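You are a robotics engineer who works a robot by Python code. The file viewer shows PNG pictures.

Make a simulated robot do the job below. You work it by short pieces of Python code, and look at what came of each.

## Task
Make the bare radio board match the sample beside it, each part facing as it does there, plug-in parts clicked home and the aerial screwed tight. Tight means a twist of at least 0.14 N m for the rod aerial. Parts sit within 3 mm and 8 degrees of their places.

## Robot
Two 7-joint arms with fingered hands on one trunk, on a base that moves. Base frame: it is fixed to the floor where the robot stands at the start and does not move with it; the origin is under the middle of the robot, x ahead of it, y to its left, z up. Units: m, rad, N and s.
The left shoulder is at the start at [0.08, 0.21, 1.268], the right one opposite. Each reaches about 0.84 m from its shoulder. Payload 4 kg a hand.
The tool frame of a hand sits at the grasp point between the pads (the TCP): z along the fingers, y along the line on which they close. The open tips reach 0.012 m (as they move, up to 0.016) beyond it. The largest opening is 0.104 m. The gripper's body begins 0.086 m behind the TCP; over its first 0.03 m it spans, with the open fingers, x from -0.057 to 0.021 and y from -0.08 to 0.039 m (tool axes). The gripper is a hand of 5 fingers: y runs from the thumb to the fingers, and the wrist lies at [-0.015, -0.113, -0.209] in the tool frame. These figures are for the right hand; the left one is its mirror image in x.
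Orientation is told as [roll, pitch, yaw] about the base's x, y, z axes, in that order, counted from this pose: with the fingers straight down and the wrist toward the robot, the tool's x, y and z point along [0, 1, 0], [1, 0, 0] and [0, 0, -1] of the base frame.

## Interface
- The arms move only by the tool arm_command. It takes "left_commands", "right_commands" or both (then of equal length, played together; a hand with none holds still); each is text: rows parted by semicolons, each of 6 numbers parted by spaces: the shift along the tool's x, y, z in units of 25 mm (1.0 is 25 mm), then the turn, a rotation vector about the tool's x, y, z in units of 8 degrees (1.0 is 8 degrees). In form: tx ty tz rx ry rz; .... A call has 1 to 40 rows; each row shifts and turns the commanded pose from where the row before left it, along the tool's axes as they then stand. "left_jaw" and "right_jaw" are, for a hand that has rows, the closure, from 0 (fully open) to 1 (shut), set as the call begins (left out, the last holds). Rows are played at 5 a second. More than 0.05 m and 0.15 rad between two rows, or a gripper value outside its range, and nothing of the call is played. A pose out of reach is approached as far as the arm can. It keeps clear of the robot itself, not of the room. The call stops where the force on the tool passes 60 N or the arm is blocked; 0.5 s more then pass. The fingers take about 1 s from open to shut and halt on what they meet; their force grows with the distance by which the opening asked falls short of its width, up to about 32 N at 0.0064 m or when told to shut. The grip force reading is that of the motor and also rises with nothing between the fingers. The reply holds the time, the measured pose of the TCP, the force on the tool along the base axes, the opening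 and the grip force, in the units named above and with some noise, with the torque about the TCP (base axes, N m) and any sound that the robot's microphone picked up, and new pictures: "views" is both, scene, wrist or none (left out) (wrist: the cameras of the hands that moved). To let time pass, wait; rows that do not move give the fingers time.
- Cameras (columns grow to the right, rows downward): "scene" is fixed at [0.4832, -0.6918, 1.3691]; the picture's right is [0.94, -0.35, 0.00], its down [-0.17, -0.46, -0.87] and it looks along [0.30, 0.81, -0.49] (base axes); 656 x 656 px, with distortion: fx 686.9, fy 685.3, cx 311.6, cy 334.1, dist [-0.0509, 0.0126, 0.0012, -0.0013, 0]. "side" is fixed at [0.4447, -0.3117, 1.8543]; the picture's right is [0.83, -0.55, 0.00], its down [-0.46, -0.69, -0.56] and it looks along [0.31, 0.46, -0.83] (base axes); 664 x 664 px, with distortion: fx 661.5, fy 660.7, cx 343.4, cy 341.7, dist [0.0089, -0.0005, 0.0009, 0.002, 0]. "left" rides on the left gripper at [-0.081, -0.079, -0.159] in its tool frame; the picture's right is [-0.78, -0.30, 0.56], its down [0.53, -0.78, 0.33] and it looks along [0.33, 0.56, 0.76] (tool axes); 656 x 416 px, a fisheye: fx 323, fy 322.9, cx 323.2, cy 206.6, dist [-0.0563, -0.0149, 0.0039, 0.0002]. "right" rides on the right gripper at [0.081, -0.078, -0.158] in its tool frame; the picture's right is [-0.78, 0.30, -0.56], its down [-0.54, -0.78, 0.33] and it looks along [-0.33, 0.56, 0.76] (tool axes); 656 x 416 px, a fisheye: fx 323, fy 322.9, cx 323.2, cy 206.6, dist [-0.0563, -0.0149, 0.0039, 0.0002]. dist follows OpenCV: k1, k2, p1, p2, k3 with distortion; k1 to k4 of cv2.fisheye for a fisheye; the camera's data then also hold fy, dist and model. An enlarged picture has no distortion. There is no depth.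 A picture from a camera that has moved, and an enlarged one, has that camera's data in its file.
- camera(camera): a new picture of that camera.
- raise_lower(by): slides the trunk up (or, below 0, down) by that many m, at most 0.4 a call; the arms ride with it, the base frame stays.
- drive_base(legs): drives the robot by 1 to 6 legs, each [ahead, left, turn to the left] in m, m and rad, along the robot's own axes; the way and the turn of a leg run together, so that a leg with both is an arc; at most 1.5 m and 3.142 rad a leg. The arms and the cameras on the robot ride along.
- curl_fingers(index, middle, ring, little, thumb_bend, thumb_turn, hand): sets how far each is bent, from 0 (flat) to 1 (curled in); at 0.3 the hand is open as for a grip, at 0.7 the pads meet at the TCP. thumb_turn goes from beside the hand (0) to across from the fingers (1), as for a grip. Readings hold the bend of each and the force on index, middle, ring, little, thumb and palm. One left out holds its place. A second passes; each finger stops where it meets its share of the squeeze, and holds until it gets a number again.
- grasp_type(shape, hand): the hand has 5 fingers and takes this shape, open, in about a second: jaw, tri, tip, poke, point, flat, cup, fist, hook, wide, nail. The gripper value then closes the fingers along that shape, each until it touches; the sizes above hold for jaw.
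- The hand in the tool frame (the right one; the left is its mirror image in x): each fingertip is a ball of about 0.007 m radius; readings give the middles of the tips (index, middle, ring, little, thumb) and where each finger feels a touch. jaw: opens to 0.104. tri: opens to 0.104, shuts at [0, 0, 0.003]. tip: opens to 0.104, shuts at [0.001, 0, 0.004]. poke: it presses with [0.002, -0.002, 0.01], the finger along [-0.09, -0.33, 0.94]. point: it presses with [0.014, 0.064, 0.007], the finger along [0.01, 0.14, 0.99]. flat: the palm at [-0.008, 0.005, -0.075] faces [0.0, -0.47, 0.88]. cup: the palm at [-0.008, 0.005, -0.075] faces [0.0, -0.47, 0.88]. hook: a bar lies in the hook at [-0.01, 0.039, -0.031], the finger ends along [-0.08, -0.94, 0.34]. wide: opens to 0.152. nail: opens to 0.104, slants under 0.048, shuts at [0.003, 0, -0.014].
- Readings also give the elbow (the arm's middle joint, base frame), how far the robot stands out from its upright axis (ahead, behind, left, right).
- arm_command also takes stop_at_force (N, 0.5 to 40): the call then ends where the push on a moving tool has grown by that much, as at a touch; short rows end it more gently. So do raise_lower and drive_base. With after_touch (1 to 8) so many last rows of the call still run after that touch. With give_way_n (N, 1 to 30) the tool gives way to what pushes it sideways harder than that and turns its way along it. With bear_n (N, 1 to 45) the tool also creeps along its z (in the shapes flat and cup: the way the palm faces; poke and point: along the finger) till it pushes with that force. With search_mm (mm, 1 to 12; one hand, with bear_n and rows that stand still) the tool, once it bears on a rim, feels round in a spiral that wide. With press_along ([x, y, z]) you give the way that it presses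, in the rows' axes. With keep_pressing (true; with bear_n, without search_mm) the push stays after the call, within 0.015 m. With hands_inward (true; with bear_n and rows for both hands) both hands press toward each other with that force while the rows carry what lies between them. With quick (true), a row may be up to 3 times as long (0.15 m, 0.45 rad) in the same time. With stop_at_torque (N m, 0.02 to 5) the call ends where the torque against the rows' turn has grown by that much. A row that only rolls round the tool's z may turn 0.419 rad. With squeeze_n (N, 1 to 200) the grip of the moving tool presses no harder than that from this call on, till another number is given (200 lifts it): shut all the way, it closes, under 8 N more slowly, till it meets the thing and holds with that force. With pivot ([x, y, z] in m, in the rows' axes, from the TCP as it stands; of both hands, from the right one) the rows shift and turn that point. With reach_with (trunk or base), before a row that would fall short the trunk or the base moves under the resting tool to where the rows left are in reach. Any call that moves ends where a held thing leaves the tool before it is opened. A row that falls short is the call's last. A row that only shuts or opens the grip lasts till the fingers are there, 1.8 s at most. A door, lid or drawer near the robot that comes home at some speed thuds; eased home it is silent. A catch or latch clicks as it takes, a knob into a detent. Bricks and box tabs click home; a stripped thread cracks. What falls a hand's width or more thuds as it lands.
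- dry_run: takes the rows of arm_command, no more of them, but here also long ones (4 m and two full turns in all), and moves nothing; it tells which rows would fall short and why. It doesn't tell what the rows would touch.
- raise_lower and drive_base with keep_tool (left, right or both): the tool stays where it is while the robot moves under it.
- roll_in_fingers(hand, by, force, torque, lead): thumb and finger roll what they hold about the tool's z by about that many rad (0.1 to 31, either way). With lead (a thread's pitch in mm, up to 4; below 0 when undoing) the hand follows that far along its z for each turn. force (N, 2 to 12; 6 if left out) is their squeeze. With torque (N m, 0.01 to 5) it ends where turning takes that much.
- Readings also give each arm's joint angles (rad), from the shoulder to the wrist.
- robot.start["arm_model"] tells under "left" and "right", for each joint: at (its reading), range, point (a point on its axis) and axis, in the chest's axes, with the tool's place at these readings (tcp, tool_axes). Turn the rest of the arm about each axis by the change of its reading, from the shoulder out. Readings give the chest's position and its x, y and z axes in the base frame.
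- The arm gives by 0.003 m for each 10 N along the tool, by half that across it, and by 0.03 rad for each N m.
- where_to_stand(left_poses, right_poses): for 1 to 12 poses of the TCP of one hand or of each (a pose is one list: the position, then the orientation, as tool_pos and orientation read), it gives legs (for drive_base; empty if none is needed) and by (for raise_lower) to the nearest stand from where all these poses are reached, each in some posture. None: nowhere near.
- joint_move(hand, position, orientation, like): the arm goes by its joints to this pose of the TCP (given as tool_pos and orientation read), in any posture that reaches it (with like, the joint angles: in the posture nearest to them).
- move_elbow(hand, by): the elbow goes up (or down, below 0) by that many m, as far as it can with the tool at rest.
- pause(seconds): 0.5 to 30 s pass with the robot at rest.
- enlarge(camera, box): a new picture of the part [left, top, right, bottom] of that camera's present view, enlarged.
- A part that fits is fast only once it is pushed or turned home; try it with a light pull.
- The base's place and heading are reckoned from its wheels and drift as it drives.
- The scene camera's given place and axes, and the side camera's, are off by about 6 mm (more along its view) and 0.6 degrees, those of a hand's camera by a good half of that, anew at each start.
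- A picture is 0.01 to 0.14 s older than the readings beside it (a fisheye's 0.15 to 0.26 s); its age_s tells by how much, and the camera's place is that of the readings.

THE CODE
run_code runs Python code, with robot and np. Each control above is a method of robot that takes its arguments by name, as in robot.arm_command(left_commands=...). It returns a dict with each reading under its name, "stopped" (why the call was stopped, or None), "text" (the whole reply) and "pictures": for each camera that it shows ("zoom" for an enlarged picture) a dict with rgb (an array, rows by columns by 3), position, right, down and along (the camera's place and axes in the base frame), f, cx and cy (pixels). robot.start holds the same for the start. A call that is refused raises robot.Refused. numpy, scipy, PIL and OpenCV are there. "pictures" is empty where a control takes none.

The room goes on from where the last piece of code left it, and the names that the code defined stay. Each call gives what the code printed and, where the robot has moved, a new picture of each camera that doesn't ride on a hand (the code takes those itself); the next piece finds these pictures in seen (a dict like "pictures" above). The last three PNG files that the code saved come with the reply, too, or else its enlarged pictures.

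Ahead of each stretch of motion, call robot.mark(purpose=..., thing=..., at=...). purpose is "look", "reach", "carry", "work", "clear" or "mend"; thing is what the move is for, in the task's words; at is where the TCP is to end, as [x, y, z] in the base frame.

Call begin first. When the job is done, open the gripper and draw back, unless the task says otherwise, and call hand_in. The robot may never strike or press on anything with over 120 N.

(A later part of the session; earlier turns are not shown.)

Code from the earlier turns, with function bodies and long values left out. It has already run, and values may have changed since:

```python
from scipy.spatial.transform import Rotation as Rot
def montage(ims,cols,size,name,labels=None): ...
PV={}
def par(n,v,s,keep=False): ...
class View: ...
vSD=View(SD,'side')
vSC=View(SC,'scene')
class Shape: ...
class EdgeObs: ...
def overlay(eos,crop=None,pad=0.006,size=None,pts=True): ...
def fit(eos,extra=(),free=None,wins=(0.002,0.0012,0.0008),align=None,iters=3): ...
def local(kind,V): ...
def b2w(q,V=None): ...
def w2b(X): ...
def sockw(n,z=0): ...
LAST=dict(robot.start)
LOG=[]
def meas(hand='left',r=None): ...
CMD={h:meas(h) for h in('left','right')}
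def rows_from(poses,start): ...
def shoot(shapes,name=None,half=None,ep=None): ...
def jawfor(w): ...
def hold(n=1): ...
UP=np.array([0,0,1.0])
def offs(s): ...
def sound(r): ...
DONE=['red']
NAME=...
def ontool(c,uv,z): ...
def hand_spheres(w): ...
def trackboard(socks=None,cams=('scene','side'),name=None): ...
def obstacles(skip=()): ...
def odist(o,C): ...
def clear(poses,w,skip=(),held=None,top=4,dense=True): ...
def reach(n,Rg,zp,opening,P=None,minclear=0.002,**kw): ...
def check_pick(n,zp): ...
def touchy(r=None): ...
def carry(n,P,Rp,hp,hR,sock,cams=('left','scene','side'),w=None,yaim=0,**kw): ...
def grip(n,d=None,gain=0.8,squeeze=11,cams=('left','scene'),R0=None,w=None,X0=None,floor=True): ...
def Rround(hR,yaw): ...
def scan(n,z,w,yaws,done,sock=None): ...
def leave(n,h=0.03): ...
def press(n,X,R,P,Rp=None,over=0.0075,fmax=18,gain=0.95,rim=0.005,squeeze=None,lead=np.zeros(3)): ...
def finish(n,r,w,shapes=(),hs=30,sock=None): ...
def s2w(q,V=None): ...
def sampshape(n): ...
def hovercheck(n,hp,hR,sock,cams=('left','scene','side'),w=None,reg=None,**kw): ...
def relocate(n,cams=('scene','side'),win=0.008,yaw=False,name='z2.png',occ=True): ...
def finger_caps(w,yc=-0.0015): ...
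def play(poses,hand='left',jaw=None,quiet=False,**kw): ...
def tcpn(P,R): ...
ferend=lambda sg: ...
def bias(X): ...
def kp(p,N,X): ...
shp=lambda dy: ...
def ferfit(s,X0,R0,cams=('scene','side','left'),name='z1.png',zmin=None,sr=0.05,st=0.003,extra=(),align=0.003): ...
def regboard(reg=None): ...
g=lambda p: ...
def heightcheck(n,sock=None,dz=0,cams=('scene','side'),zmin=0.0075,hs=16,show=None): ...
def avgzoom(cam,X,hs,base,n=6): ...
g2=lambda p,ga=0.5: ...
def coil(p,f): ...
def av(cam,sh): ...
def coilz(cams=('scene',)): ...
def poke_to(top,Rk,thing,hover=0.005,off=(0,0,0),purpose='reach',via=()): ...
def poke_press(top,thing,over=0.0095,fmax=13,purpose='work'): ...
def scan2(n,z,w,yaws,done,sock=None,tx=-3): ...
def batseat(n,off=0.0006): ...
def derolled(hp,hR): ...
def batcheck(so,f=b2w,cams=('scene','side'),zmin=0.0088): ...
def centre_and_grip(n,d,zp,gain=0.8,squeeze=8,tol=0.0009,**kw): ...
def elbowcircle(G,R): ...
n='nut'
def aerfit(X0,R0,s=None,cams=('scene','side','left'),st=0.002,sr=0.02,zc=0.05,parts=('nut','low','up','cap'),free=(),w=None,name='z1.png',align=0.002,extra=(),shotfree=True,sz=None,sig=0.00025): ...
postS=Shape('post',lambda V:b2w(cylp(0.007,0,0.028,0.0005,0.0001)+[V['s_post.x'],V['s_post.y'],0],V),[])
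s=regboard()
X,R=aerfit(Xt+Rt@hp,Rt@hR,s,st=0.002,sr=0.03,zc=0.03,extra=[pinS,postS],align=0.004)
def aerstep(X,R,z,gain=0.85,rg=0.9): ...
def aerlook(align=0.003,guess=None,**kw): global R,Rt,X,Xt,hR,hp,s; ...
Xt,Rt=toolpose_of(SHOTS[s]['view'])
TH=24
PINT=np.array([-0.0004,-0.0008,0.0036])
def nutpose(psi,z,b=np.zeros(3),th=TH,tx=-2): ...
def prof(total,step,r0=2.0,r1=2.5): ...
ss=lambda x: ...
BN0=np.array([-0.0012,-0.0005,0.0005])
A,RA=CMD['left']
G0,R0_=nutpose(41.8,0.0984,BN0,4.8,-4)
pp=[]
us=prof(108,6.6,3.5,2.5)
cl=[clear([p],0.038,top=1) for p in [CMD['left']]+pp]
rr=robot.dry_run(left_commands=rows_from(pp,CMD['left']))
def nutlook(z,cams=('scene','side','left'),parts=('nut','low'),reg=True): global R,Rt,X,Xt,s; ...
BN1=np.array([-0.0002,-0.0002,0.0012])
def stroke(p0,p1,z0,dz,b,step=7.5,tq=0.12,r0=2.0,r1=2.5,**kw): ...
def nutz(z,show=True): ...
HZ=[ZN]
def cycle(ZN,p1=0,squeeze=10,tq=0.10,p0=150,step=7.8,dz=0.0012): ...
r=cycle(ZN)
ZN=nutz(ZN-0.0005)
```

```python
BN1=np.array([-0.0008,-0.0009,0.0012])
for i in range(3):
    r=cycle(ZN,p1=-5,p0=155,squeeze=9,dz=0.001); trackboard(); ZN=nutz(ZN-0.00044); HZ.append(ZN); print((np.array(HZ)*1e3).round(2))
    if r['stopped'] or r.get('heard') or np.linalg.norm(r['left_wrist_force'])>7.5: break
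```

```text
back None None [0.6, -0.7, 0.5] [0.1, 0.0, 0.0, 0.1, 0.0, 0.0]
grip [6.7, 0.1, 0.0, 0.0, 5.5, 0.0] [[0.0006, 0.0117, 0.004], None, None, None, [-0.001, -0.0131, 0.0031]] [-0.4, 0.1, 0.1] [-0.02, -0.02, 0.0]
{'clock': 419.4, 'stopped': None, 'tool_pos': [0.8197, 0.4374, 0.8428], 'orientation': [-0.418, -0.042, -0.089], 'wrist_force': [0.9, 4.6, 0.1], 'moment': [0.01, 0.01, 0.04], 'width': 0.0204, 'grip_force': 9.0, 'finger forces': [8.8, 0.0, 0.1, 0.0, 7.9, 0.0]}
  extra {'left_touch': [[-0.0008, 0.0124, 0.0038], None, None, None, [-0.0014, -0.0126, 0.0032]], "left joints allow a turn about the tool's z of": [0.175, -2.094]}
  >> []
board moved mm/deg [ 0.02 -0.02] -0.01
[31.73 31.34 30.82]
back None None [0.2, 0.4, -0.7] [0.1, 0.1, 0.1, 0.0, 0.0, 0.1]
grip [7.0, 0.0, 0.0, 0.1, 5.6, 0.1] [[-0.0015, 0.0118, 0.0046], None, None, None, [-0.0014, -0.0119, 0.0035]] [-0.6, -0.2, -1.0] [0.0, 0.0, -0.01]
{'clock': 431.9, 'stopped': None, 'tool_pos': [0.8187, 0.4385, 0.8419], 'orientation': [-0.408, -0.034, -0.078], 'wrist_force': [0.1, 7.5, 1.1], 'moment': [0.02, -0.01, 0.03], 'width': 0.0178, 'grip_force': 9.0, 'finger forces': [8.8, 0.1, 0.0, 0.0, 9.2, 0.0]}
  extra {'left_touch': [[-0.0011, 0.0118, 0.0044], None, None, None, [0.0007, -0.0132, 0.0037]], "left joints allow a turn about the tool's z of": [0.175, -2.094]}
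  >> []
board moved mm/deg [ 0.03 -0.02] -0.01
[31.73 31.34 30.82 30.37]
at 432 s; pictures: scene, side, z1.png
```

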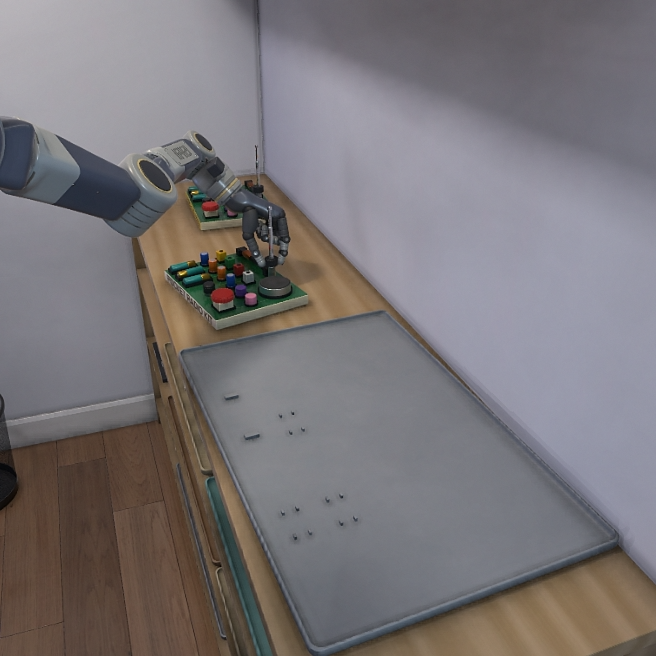

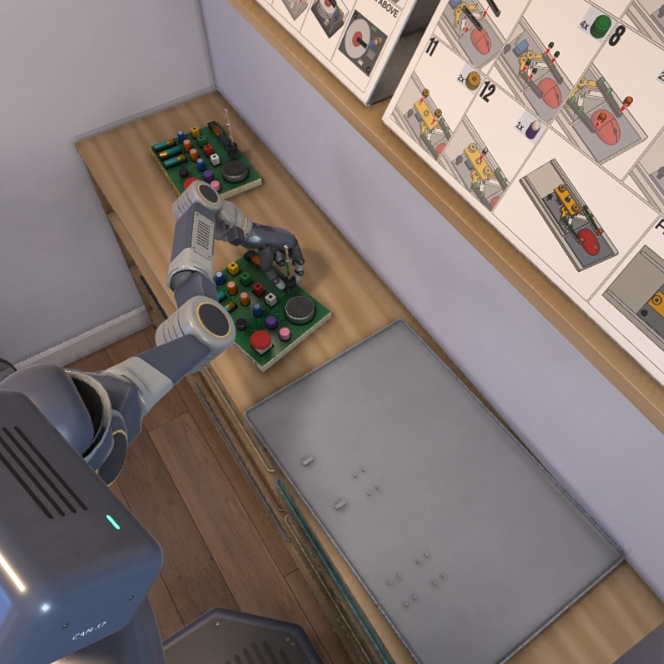

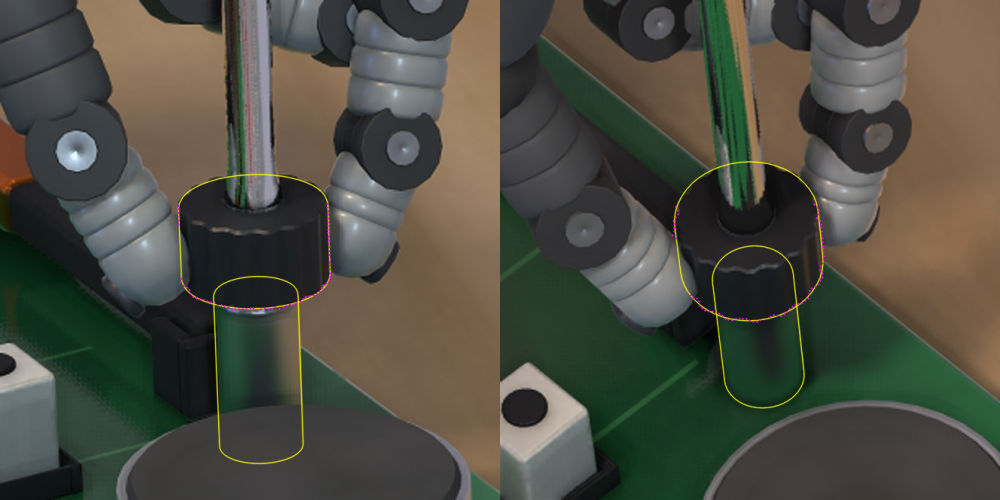

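```python
_np0=nutpose
def nutpose(psi,z,b=np.zeros(3),th=TH,tx=-2):
    G,R=_np0(psi,z,b,th,tx); ex=np.array([-np.sin(np.radians(psi)),np.cos(np.radians(psi)),0])
    return G+ex*np.interp(psi,[0,150],[0.0007,-0.0011]),R
for i in range(3):
    r=cycle(ZN,p1=-5,p0=155,squeeze=9,dz=0.001); trackboard(); ZN=nutz(ZN-0.00045); HZ.append(ZN); print((np.array(HZ)*1e3).round(2))
    if r['stopped'] or r.get('heard') or np.linalg.norm(r['left_wrist_force'])>8: break
```

```text
back None None [-1.0, -0.2, -1.5] [0.1, 0.0, 0.0, 0.0, 0.0, 0.0]
grip [7.7, 0.1, 0.0, 0.1, 7.0, 0.1] [[-0.0011, 0.0125, 0.003], None, None, None, [-0.0003, -0.0121, 0.0023]] [-0.4, -0.9, -0.5] [-0.02, -0.02, 0.03]
{'clock': 445.0, 'stopped': None, 'tool_pos': [0.8197, 0.4378, 0.8409], 'orientation': [-0.419, -0.036, -0.084], 'wrist_force': [-0.5, 4.0, 1.2], 'moment': [-0.01, 0.02, 0.01], 'width': 0.0199, 'grip_force': 8.8, 'finger forces': [7.3, 0.0, 0.0, 0.0, 7.8, 0.0]}
  extra {'left_touch': [[-0.0003, 0.012, 0.0031], None, None, None, [0.0003, -0.0124, 0.0031]], "left joints allow a turn about the tool's z of": [0.175, -2.094]}
  >> []
board moved mm/deg [-0.01 -0.02] 0.01
[31.73 31.34 30.82 30.37 30.  ]
back None None [0.5, 0.1, -0.3] [0.1, 0.0, 0.1, 0.1, 0.0, 0.1]
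grip [10.0, 0.1, 0.0, 0.0, 7.5, 0.1] [[-0.0011, 0.012, 0.0045], None, None, None, [-0.0009, -0.0126, 0.0035]] [-2.4, 0.5, 0.4] [0.02, 0.02, -0.01]
{'clock': 458.1, 'stopped': None, 'tool_pos': [0.8203, 0.4391, 0.8382], 'orientation': [-0.42, -0.035, -0.084], 'wrist_force': [0.4, 4.6, 2.6], 'moment': [0.02, -0.02, 0.05], 'width': 0.0174, 'grip_force': 9.0, 'finger forces': [8.4, 0.0, 0.0, 0.0, 8.6, 0.0]}
  extra {'left_touch': [[-0.0014, 0.0113, 0.0058], None, None, None, [-0.0013, -0.0138, 0.0037]], "left joints allow a turn about the tool's z of": [0.175, -2.094]}
  >> []
board moved mm/deg [ 0.04 -0.01] -0.01
[31.73 31.34 30.82 30.37 30.   29.59]
back None None [0.9, 0.0, -1.1] [0.0, 0.1, 0.0, 0.0, 0.1, 0.1]
grip [8.0, 0.0, 0.1, 0.0, 7.2, 0.0] [[-0.0009, 0.0129, 0.0042], None, None, None, [-0.0007, -0.0117, 0.0027]] [-1.2, 0.3, -0.9] [0.02, -0.04, -0.04]
{'clock': 471.1, 'stopped': None, 'tool_pos': [0.8187, 0.4383, 0.8389], 'orientation': [-0.418, -0.038, -0.084], 'wrist_force': [-2.7, 4.9, 2.1], 'moment': [0.0, 0.05, 0.05], 'width': 0.0219, 'grip_force': 9.4, 'finger forces': [6.7, 0.1, 0.1, 0.1, 9.9, 0.1]}
  extra {'left_touch': [[-0.0017, 0.0118, 0.004], None, None, None, [-0.0005, -0.0131, 0.003]], "left joints allow a turn about the tool's z of": [0.175, -2.094]}
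  >> []
board moved mm/deg [ 0.   -0.01] 0.0
[31.73 31.34 30.82 30.37 30.   29.59 29.23]
at 471 s; pictures: scene, side, z1.png
```

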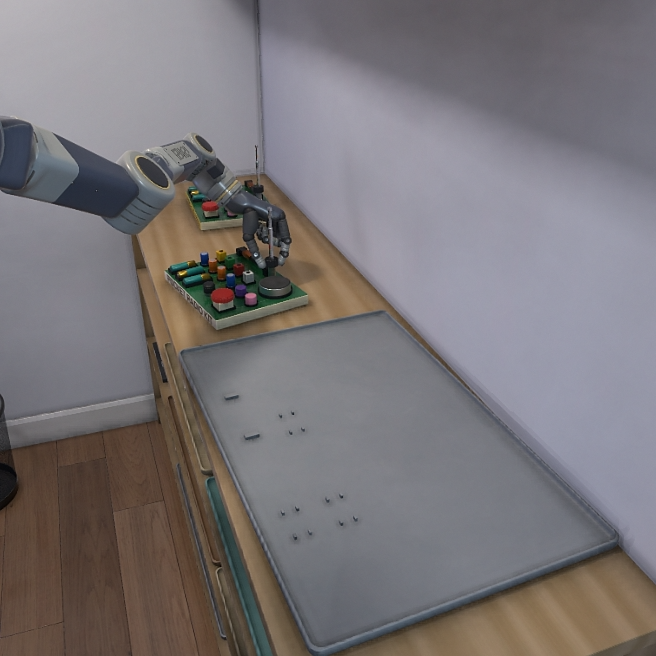

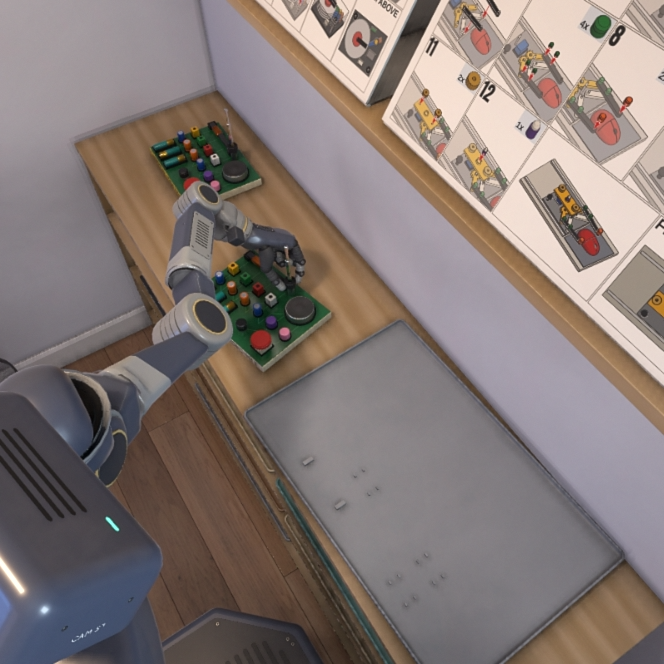

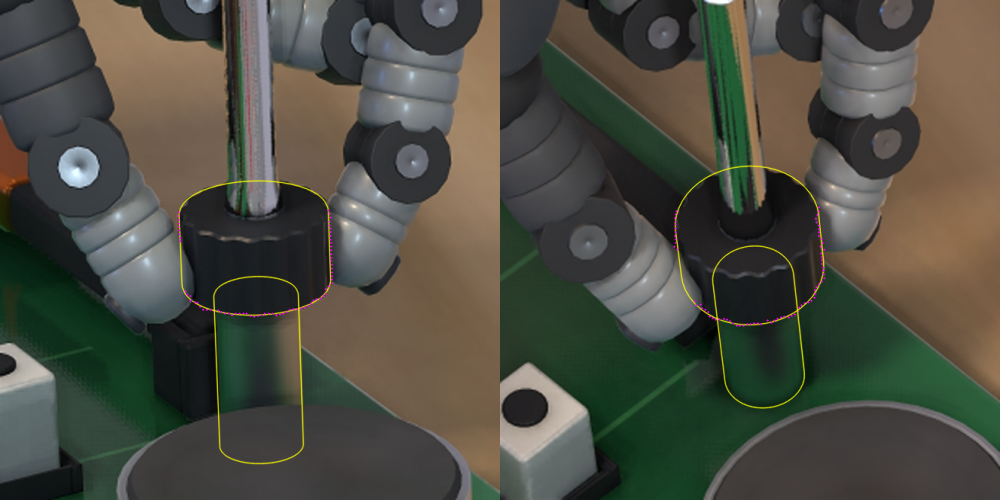

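```python
for i in range(3):
    r=cycle(ZN+0.0005,p1=-5,p0=155,squeeze=8 if i==0 else 6.5,dz=0.0007,tq=0.095); trackboard()
    if r['stopped'] or r.get('heard'): break
    ZN=nutz(ZN-0.00042); HZ.append(ZN); print((np.array(HZ)*1e3).round(2))
    if HZ[-2]-HZ[-1]<0.0002 or r['left_moment'][2]>0.09: break
print(np.degrees(r['left_orientation']))
```

```text
back None None [0.1, -0.2, 0.6] [0.0, 0.0, 0.0, 0.0, 0.0, 0.0]
grip [4.5, 0.0, 0.0, 0.1, 3.7, 0.0] [[-0.001, 0.0126, 0.0041], None, None, None, [0.0004, -0.0122, 0.0037]] [-0.1, 0.7, 0.3] [0.02, -0.03, 0.02]
{'clock': 483.9, 'stopped': None, 'tool_pos': [0.8207, 0.4365, 0.8386], 'orientation': [-0.419, -0.037, -0.081], 'wrist_force': [-3.7, 3.7, 1.6], 'moment': [0.03, 0.04, 0.01], 'width': 0.0182, 'grip_force': 7.7, 'finger forces': [5.7, 0.0, 0.1, 0.0, 9.1, 0.0]}
  extra {'left_touch': [[-0.0004, 0.0114, 0.0038], None, None, None, [-0.0002, -0.0145, 0.0026]], "left joints allow a turn about the tool's z of": [0.175, -2.094]}
  >> []
board moved mm/deg [ 0.02 -0.01] 0.0
[31.73 31.34 30.82 30.37 30.   29.59 29.23 28.74]
back None None [-0.3, 1.1, -0.1] [0.1, 0.1, 0.0, 0.1, 0.0, 0.1]
grip [6.7, 0.0, 0.1, 0.0, 6.5, 0.0] [[-0.0007, 0.0138, 0.0037], None, None, None, [0.0005, -0.0116, 0.0027]] [-0.8, 0.9, -1.3] [-0.02, 0.01, 0.01]
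{'clock': 496.7, 'stopped': None, 'tool_pos': [0.8198, 0.4368, 0.8391], 'orientation': [-0.417, -0.036, -0.092], 'wrist_force': [-3.9, 4.7, 0.8], 'moment': [0.02, 0.05, -0.01], 'width': 0.0169, 'grip_force': 6.2, 'finger forces': [5.2, 0.0, 0.0, 0.1, 8.7, 0.0]}
  extra {'left_touch': [[-0.0005, 0.0121, 0.0038], None, None, None, [0.0, -0.013, 0.004]], "left joints allow a turn about the tool's z of": [0.175, -2.094]}
  >> []
board moved mm/deg [-0.02 -0.01] 0.01
[31.73 31.34 30.82 30.37 30.   29.59 29.23 28.74 28.33]
back None None [0.0, 0.5, 0.3] [0.0, 0.1, 0.1, 0.0, 0.1, 0.0]
grip [7.8, 0.1, 0.0, 0.0, 5.1, 0.1] [[-0.0009, 0.0125, 0.0041], None, None, None, [-0.0005, -0.012, 0.0035]] [-2.1, 0.6, 0.0] [0.0, -0.01, 0.04]
{'clock': 511.2, 'stopped': None, 'tool_pos': [0.8197, 0.4294, 0.8363], 'orientation': [-0.429, -0.033, -0.096], 'wrist_force': [1.4, -7.0, -0.2], 'moment': [0.0, -0.02, 0.06], 'width': 0.0171, 'grip_force': 6.4, 'finger forces': [4.8, 0.1, 0.1, 0.1, 6.2, 0.1]}
  extra {'left_touch': [[0.0013, 0.0094, 0.0018], None, None, None, [0.0013, -0.0117, 0.0007]], "left joints allow a turn about the tool's z of": [0.175, -2.094]}
  >> []
board moved mm/deg [0.14 1.08] 0.33
[31.73 31.34 30.82 30.37 30.   29.59 29.23 28.74 28.33 28.33]
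[-24.5799  -1.8908  -5.5004]
at 511 s; pictures: scene, side, z1.png
```

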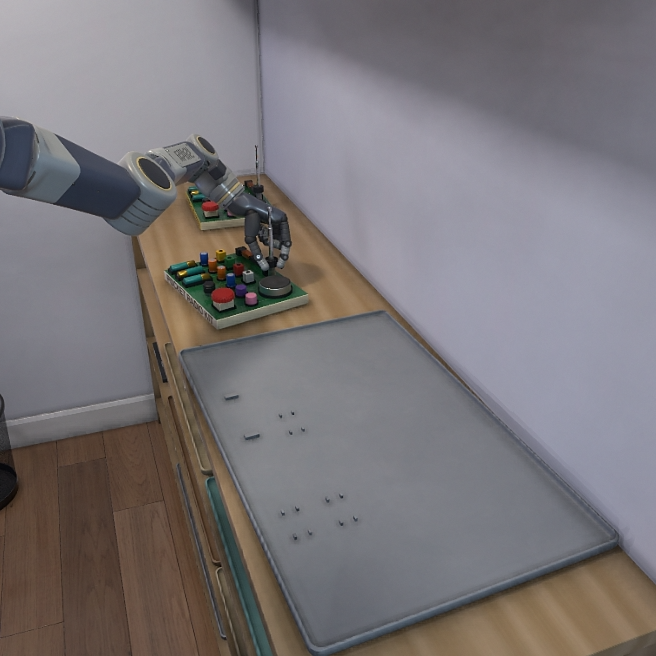

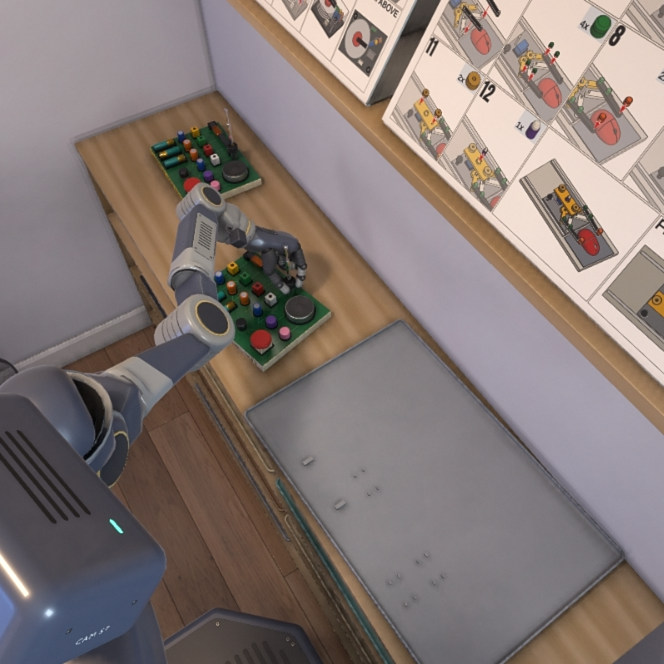

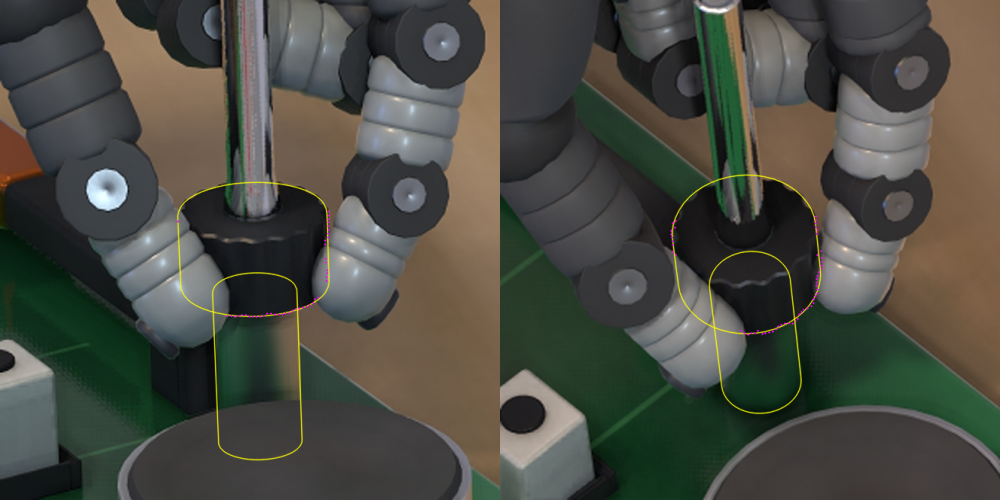

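```python
print(r['text'][:1500]); print([k for k in r]); print(CMD['left'][0])
for l in LOG[-9:]: print(l['clock'],l['left_tool_pos'],l['left_orientation'],l['left_wrist_force'],l['left_moment'],l['chest position'],l['left_elbow'])
nutlook(0.0283,parts=('nut','low','up','cap'))
rr=robot.dry_run(left_commands='0 0 0 0 0 0'); print(rr['text'][:400]); print(np.array(LAST['left_fingertips'])@meas()[1].T+meas()[0])
```

```text
clock: 511.2
left_tool_pos: [0.8197, 0.4294, 0.8363]
left_orientation: [-0.429, -0.033, -0.096]
left_wrist_force: [1.4, -7.0, -0.2]
left_moment: [0.0, -0.02, 0.06]
left_width: 0.0171
left_grip_force: 6.4
left_shape: tip
left_bend: [0.66, 1.0, 1.0, 1.0, 0.63, 1.0]
left_finger forces: [4.8, 0.1, 0.1, 0.1, 6.2, 0.1]
left_fingertips: [[-0.0013, 0.0131, 0.0016], [0.008, -0.0021, -0.0588], [0.025, -0.0039, -0.0653], [0.0371, -0.0044, -0.0711], [-0.0036, -0.0153, 0.0032]]
left_touch: [[0.0013, 0.0094, 0.0018], -, -, -, [0.0013, -0.0117, 0.0007]]
left_joint angles: [0.737, 1.129, 0.86, 0.41, 0.019, -1.499, -1.098]
left_elbow: [0.5727, 0.276, 1.0527]
right_tool_pos: [0.4749, -0.5034, 0.7228]
right_orientation: [-0.001, -0.005, -0.17]
right_wrist_force: [0.3, -0.6, 0.0]
right_moment: [-0.01, 0.01, -0.01]
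right_width: 0.1034
right_grip_force: 0.0
right_shape: jaw
right_bend: [0.3, 0.3, 0.3, 0.3, 0.3, 0.97]
right_finger forces: [0.0, 0.0, 0.0, 0.1, 0.0, 0.0]
right_fingertips: [[0.0053, 0.0582, 0.003], [-0.0114, 0.0589, 0.0035], [-0.0276, 0.0594, -0.0006], [-0.0431, 0.0577, -0.0188], [0.0002, -0.0588, 0.0016]]
right_joint angles: [1.096, -0.347, 0.36, 1.888, 0.752, -1.379, -1.333]
right_elbow: [0.317, -0.2014, 0.9174]
left joints allow a turn about the tool's z of: [0.175, -2.094]
trunk travel left (down, up): [-0.566, 0.274]
robot x, y, heading: [0.2835, -0.1037, -0.004]
stands out: [0.58, 0.27, 0.696, 0.467]
chest position: [0.2862, -0.1004, 1.191]
chest axes: [[1.0, -0.0009, -0.0019], 
['stopped', 'text', 'clock', 'left_tool_pos', 'left_orientation', 'left_wrist_force', 'left_moment', 'left_width', 'left_grip_force', 'left_shape', 'left_bend', 'left_finger forces', 'left_fingertips', 'left_touch', 'left_joint angles', 'left_elbow', 'right_tool_pos', 'right_orientation', 'right_wrist_force', 'right_moment', 'right_width', 'right_grip_force', 'right_shape', 'right_bend', 'right_finger forces', 'right_fingertips', 'right_joint angles', 'right_elbow', "left joints allow a turn about the tool's z of", 'trunk travel left (down, up)', 'robot x, y, heading', 'stands out', 'chest position', 'chest axes', 'pictures']
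[0.8203 0.4386 0.8392]
477.7 [0.8179, 0.4321, 0.8383] [-0.417, -0.037, 2.703] [0.1, -0.2, 0.6] [0.03, -0.01, -0.01] [0.2859, -0.1006, 1.1903] [0.6352, 0.1288, 1.0593]
479.0 [0.8177, 0.4319, 0.8385] [-0.416, -0.037, 2.702] [-0.1, 0.7, 0.3] [0.02, -0.03, 0.02] [0.2858, -0.1007, 1.1903] [0.6378, 0.1231, 1.0595]
483.9 [0.8207, 0.4365, 0.8386] [-0.419, -0.037, -0.081] [-3.7, 3.7, 1.6] [0.03, 0.04, 0.01] [0.2851, -0.0993, 1.1908] [0.5728, 0.2783, 1.0525]
490.2 [0.818, 0.4313, 0.8375] [-0.413, -0.039, 2.703] [-0.3, 1.1, -0.1] [0.02, 0.04, -0.01] [0.2864, -0.1007, 1.1919] [0.6365, 0.1278, 1.0632]
491.7 [0.8184, 0.4312, 0.8368] [-0.412, -0.039, 2.703] [-0.8, 0.9, -1.3] [-0.02, 0.01, 0.01] [0.2865, -0.1007, 1.1919] [0.6357, 0.127, 1.0604]
496.7 [0.8198, 0.4368, 0.8391] [-0.417, -0.036, -0.092] [-3.9, 4.7, 0.8] [0.02, 0.05, -0.01] [0.2854, -0.0993, 1.1905] [0.571, 0.2796, 1.0509]
503.4 [0.8181, 0.4323, 0.8379] [-0.418, -0.039, 2.707] [0.0, 0.5, 0.3] [0.0, 0.03, -0.01] [0.2866, -0.1003, 1.193] [0.6394, 0.1274, 1.0644]
504.9 [0.8172, 0.4328, 0.8381] [-0.418, -0.038, 2.704] [-2.1, 0.6, 0.0] [0.0, -0.01, 0.04] [0.2861, -0.1003, 1.193] [0.6347, 0.1284, 1.0654]
511.2 [0.8197, 0.4294, 0.8363] [-0.429, -0.033, -0.096] [1.4, -7.0, -0.2] [0.0, -0.02, 0.06] [0.2862, -0.1004, 1.191] [0.5727, 0.276, 1.0527]
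aerial base [0.8186 0.4368 0.8307] lean x,y deg [0.2  0.05] sd [0.08, 0.1, 0.1]
rod at pinch level, tool mm [ 9.48 -1.87  3.5 ] height on rod -1.2 axis in tool [-0.413  0.036 -0.91 ]
shot [0.8195 0.4295 0.8367] actual-cmd mm [-0.8 -9.  -2.5] rot [-0.46  0.2  -0.39]
nut from post [-0.23  0.18 28.57] | nut centre minus pinch, tool [ 6.5 -0.8 -7.6]
every row is in reach
left fingertips at the last pose, as now bent (base frame): [[0.832, 0.431, 0.836], [0.819, 0.466, 0.888], [0.818, 0.485, 0.887], [0.819, 0.498, 0.887], [0.803, 0.432, 0.836]]
[[0.8326 0.4263 0.8358]
 [0.819  0.4613 0.8863]
 [0.819  0.4796 0.8851]
 [0.8198 0.493  0.8854]
 [0.8041 0.4263 0.8344]]
at 511 s; pictures: scene, side, z2.png, z1.png
```

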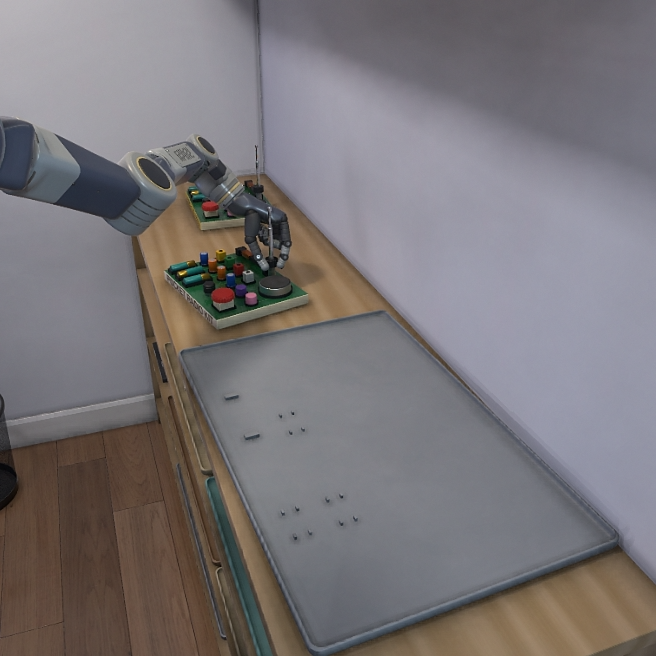

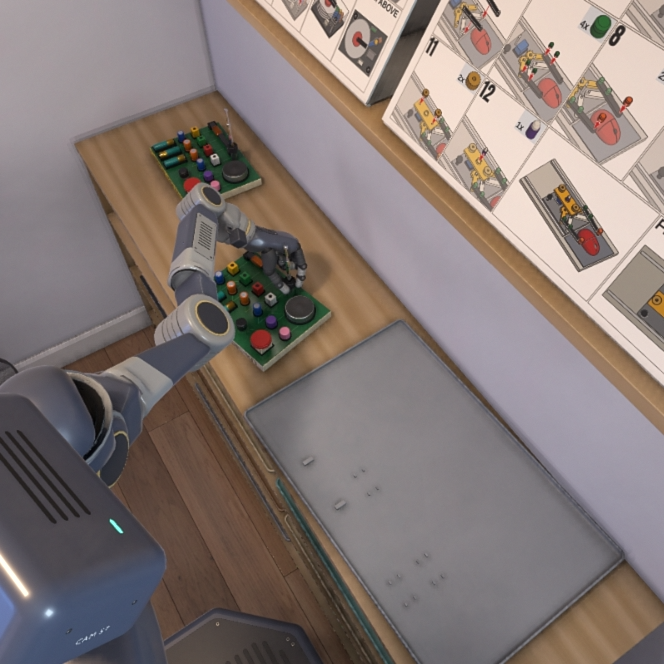

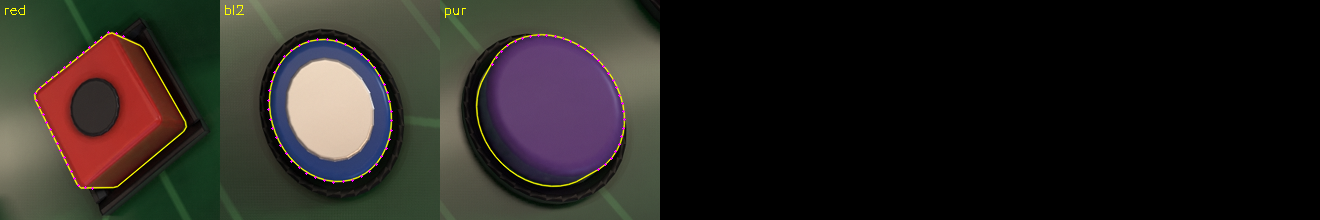

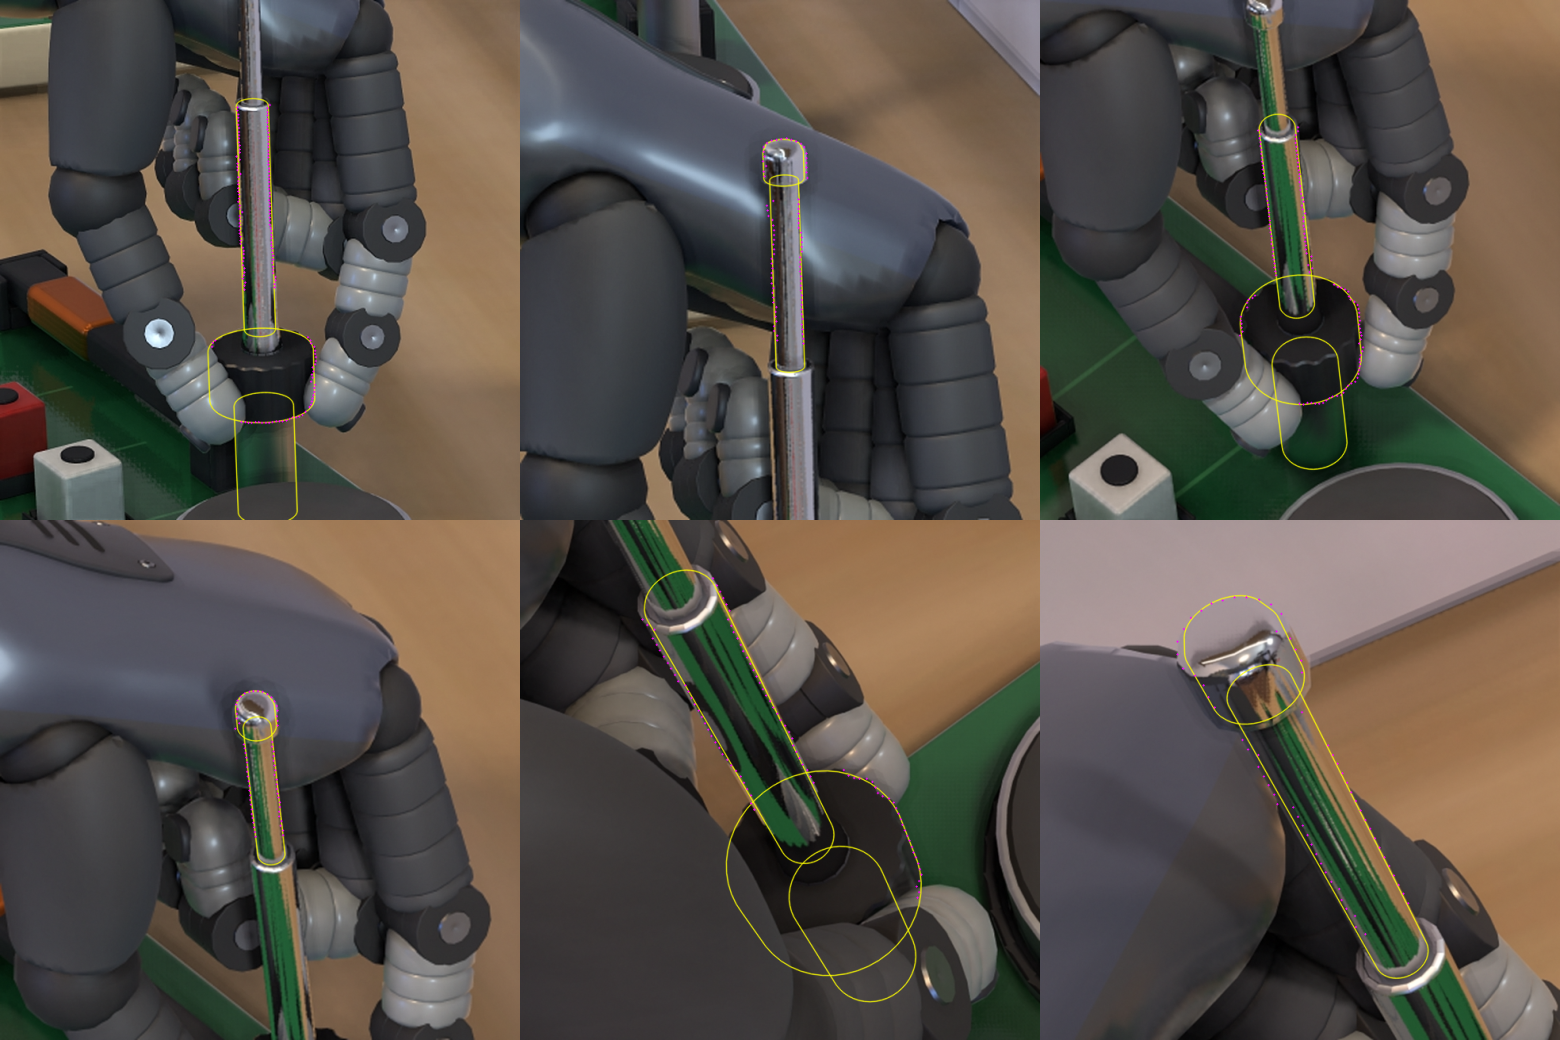

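```python
robot.mark(purpose='mend',thing=NAME[n],at=nutpose(95,0.0353)[0].round(4).tolist())
A,RA=CMD['left']
r=play([(A+[0,0.002,0.001],RA)]*2,jaw=jawfor(0.039)); sound(r)
trackboard(); nutlook(0.0283,parts=('nut','low','up','cap'))
def internal():
    rr=robot.dry_run(left_commands='0 0 0 0 0 0'); F=np.array(eval(rr['text'].split('(base frame): ')[1].split('\n')[0])); L=np.array(LAST['left_fingertips'])
    return (F-L@CMD['left'][1].T).mean(0)
print('internal',internal(),'mine',CMD['left'][0])
print([robot.camera(camera='left').get('left_moment') for i in range(3)])
```

```text
{'clock': 512.8, 'stopped': None, 'tool_pos': [0.8202, 0.4365, 0.8397], 'orientation': [-0.42, -0.031, -0.091], 'wrist_force': [-0.4, 0.5, 0.9], 'moment': [0.0, 0.02, 0.03], 'width': 0.038, 'grip_force': 0.1, 'finger forces': [0.0, 0.0, 0.0, 0.0, 0.0, 0.0]}
  extra {"left joints allow a turn about the tool's z of": [0.175, -2.094]}
  >> []
board moved mm/deg [0.25 1.04] 0.41
aerial base [0.8192 0.4384 0.8306] lean x,y deg [0.15 0.04] sd [0.07, 0.1, 0.1]
rod at pinch level, tool mm [ 3.46 -0.28  3.5 ] height on rod 3.7 axis in tool [-0.404  0.033 -0.914]
shot [0.8191 0.4367 0.8389] actual-cmd mm [-1.2 -3.9 -1.4] rot [ 0.1   0.27 -0.07]
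nut from post [-0.01  0.18 28.45] | nut centre minus pinch, tool [ 2.5  0.6 -3.2]
internal [0.8198 0.4364 0.8387] mine [0.8203 0.4406 0.8402]
[None, None, None]
at 513 s; pictures: scene, side, z2.png, z1.png
```

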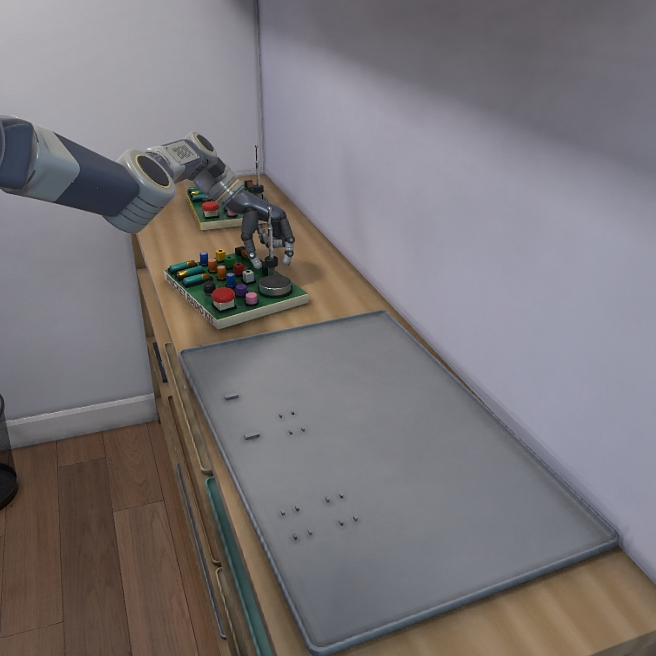

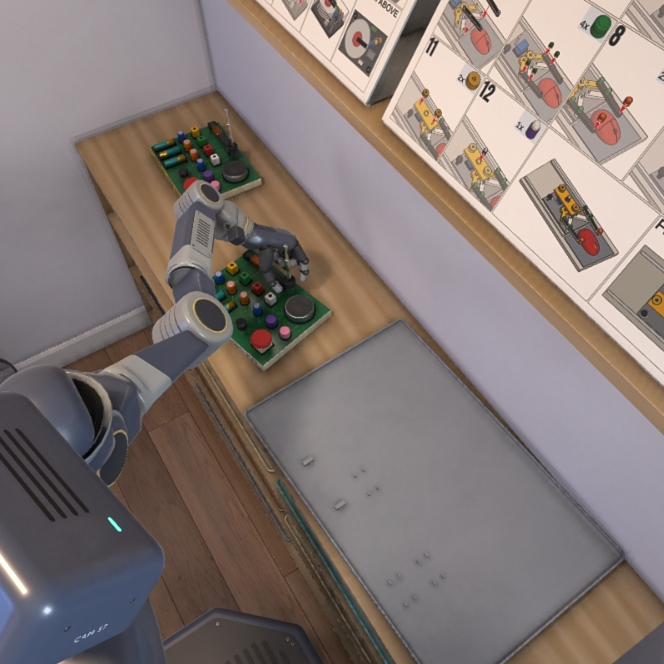

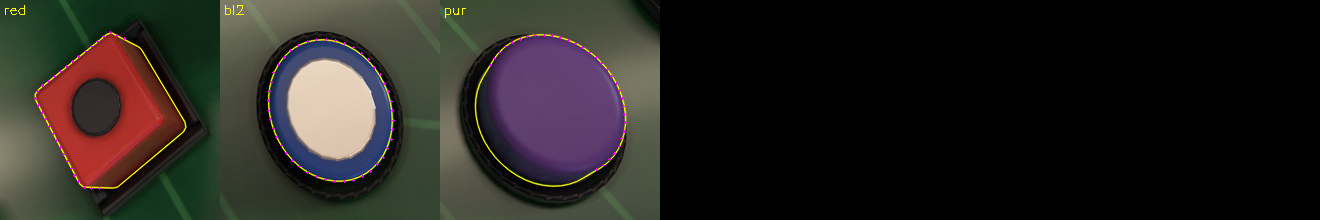

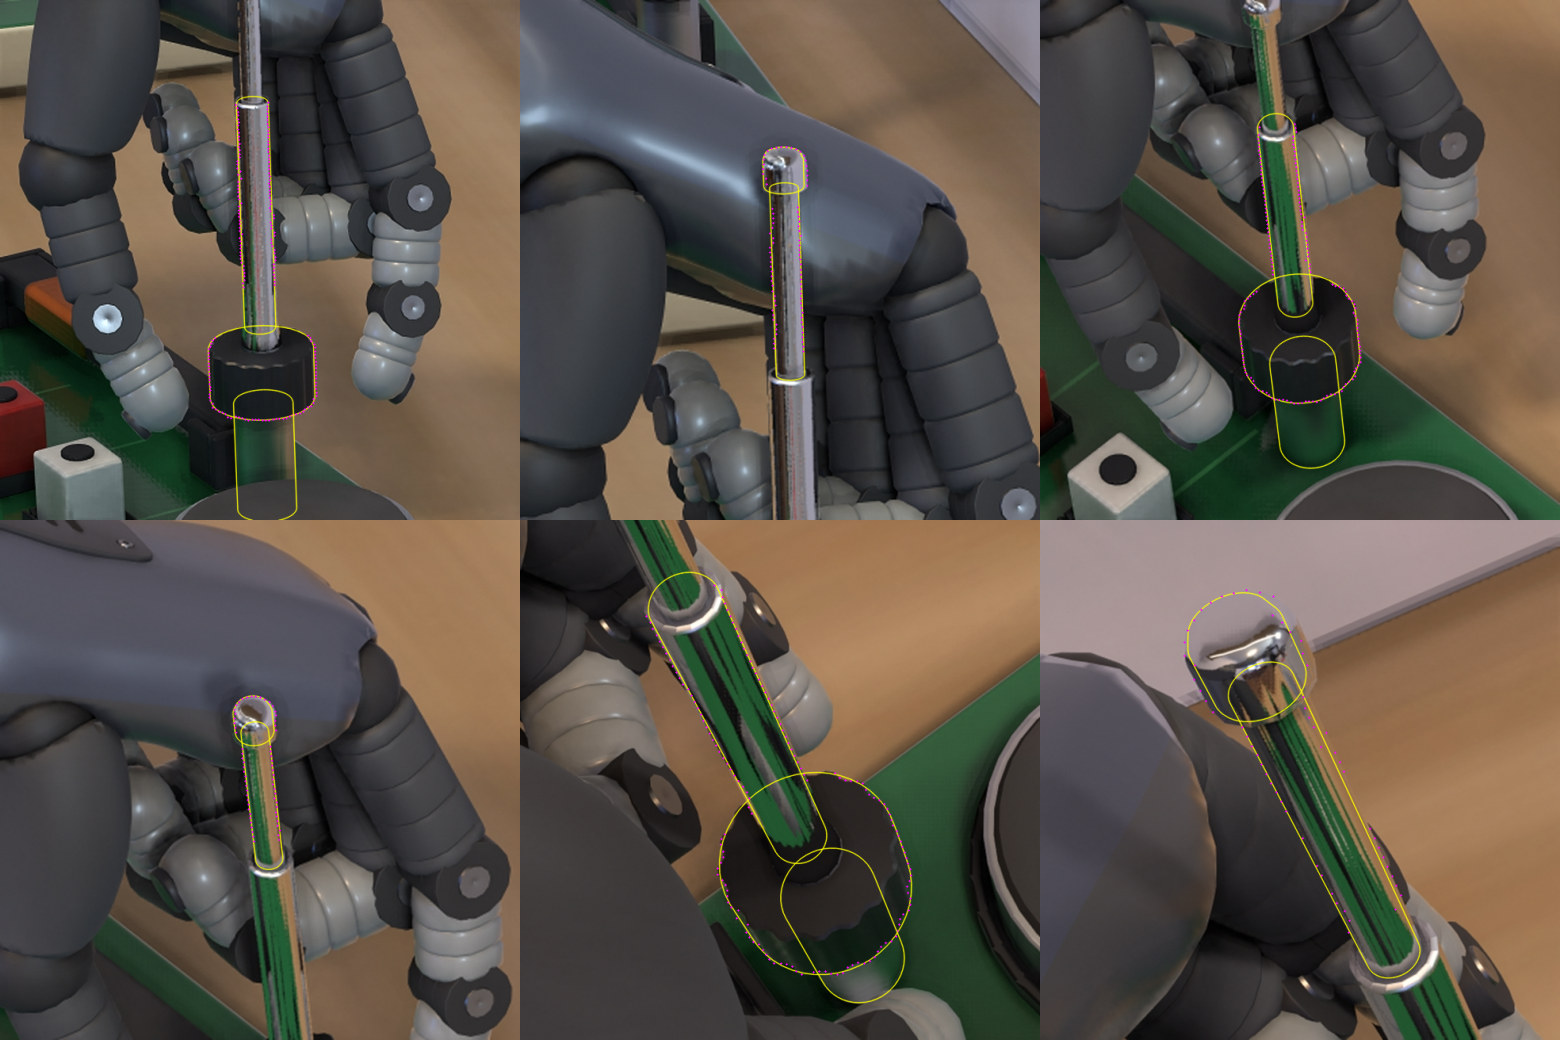

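```python
nutpose=_np0; CMD['left']=(np.array([0.8197,0.4365,0.8387]),CMD['left'][1]); BN1=np.array([-0.0004,0.0,0.0006]); ZP=0.0354
psi=-5; e=CMD['left'][0]-nutpose(psi,ZP,BN1)[0]; print(e)
us=prof(60,7.5,2,3); pp=[(G+e*(1-ss(u*1.6)),Rg) for u in us for G,Rg in[nutpose(psi+60*u,ZP,BN1)]]
robot.mark(purpose='work',thing=NAME[n],at=nutpose(30,ZP)[0].round(4).tolist())
r=play(pp+pp[-1:]); sound(r); nutlook(0.0283)
```

```text
[-0.0008 -0.0035 -0.0014]
{'clock': 516.0, 'stopped': None, 'tool_pos': [0.8177, 0.439, 0.8409], 'orientation': [-0.415, -0.031, 0.955], 'wrist_force': [-0.5, 0.2, 0.2], 'moment': [0.0, 0.0, 0.01], 'width': 0.038, 'grip_force': 0.0, 'finger forces': [0.0, 0.0, 0.1, 0.1, 0.1, 0.1]}
  extra {"left joints allow a turn about the tool's z of": [1.745, -1.92]}
  >> []
aerial base [0.8193 0.4383 0.8306] lean x,y deg [ 0.13 -0.08] sd [0.09, 0.16, 0.16]
rod at pinch level, tool mm [0.91 0.19 3.5 ] height on rod 6.1 axis in tool [-0.407  0.03  -0.913]
shot [0.8187 0.4383 0.8403] actual-cmd mm [ 0.2 -1.5  0.2] rot [-0.18  0.28 -0.35]
nut from post [ 0.14 -0.01 28.46] | nut centre minus pinch, tool [ 1.   1.  -0.9]
at 516 s; pictures: scene, side, z2.png, z1.png
```

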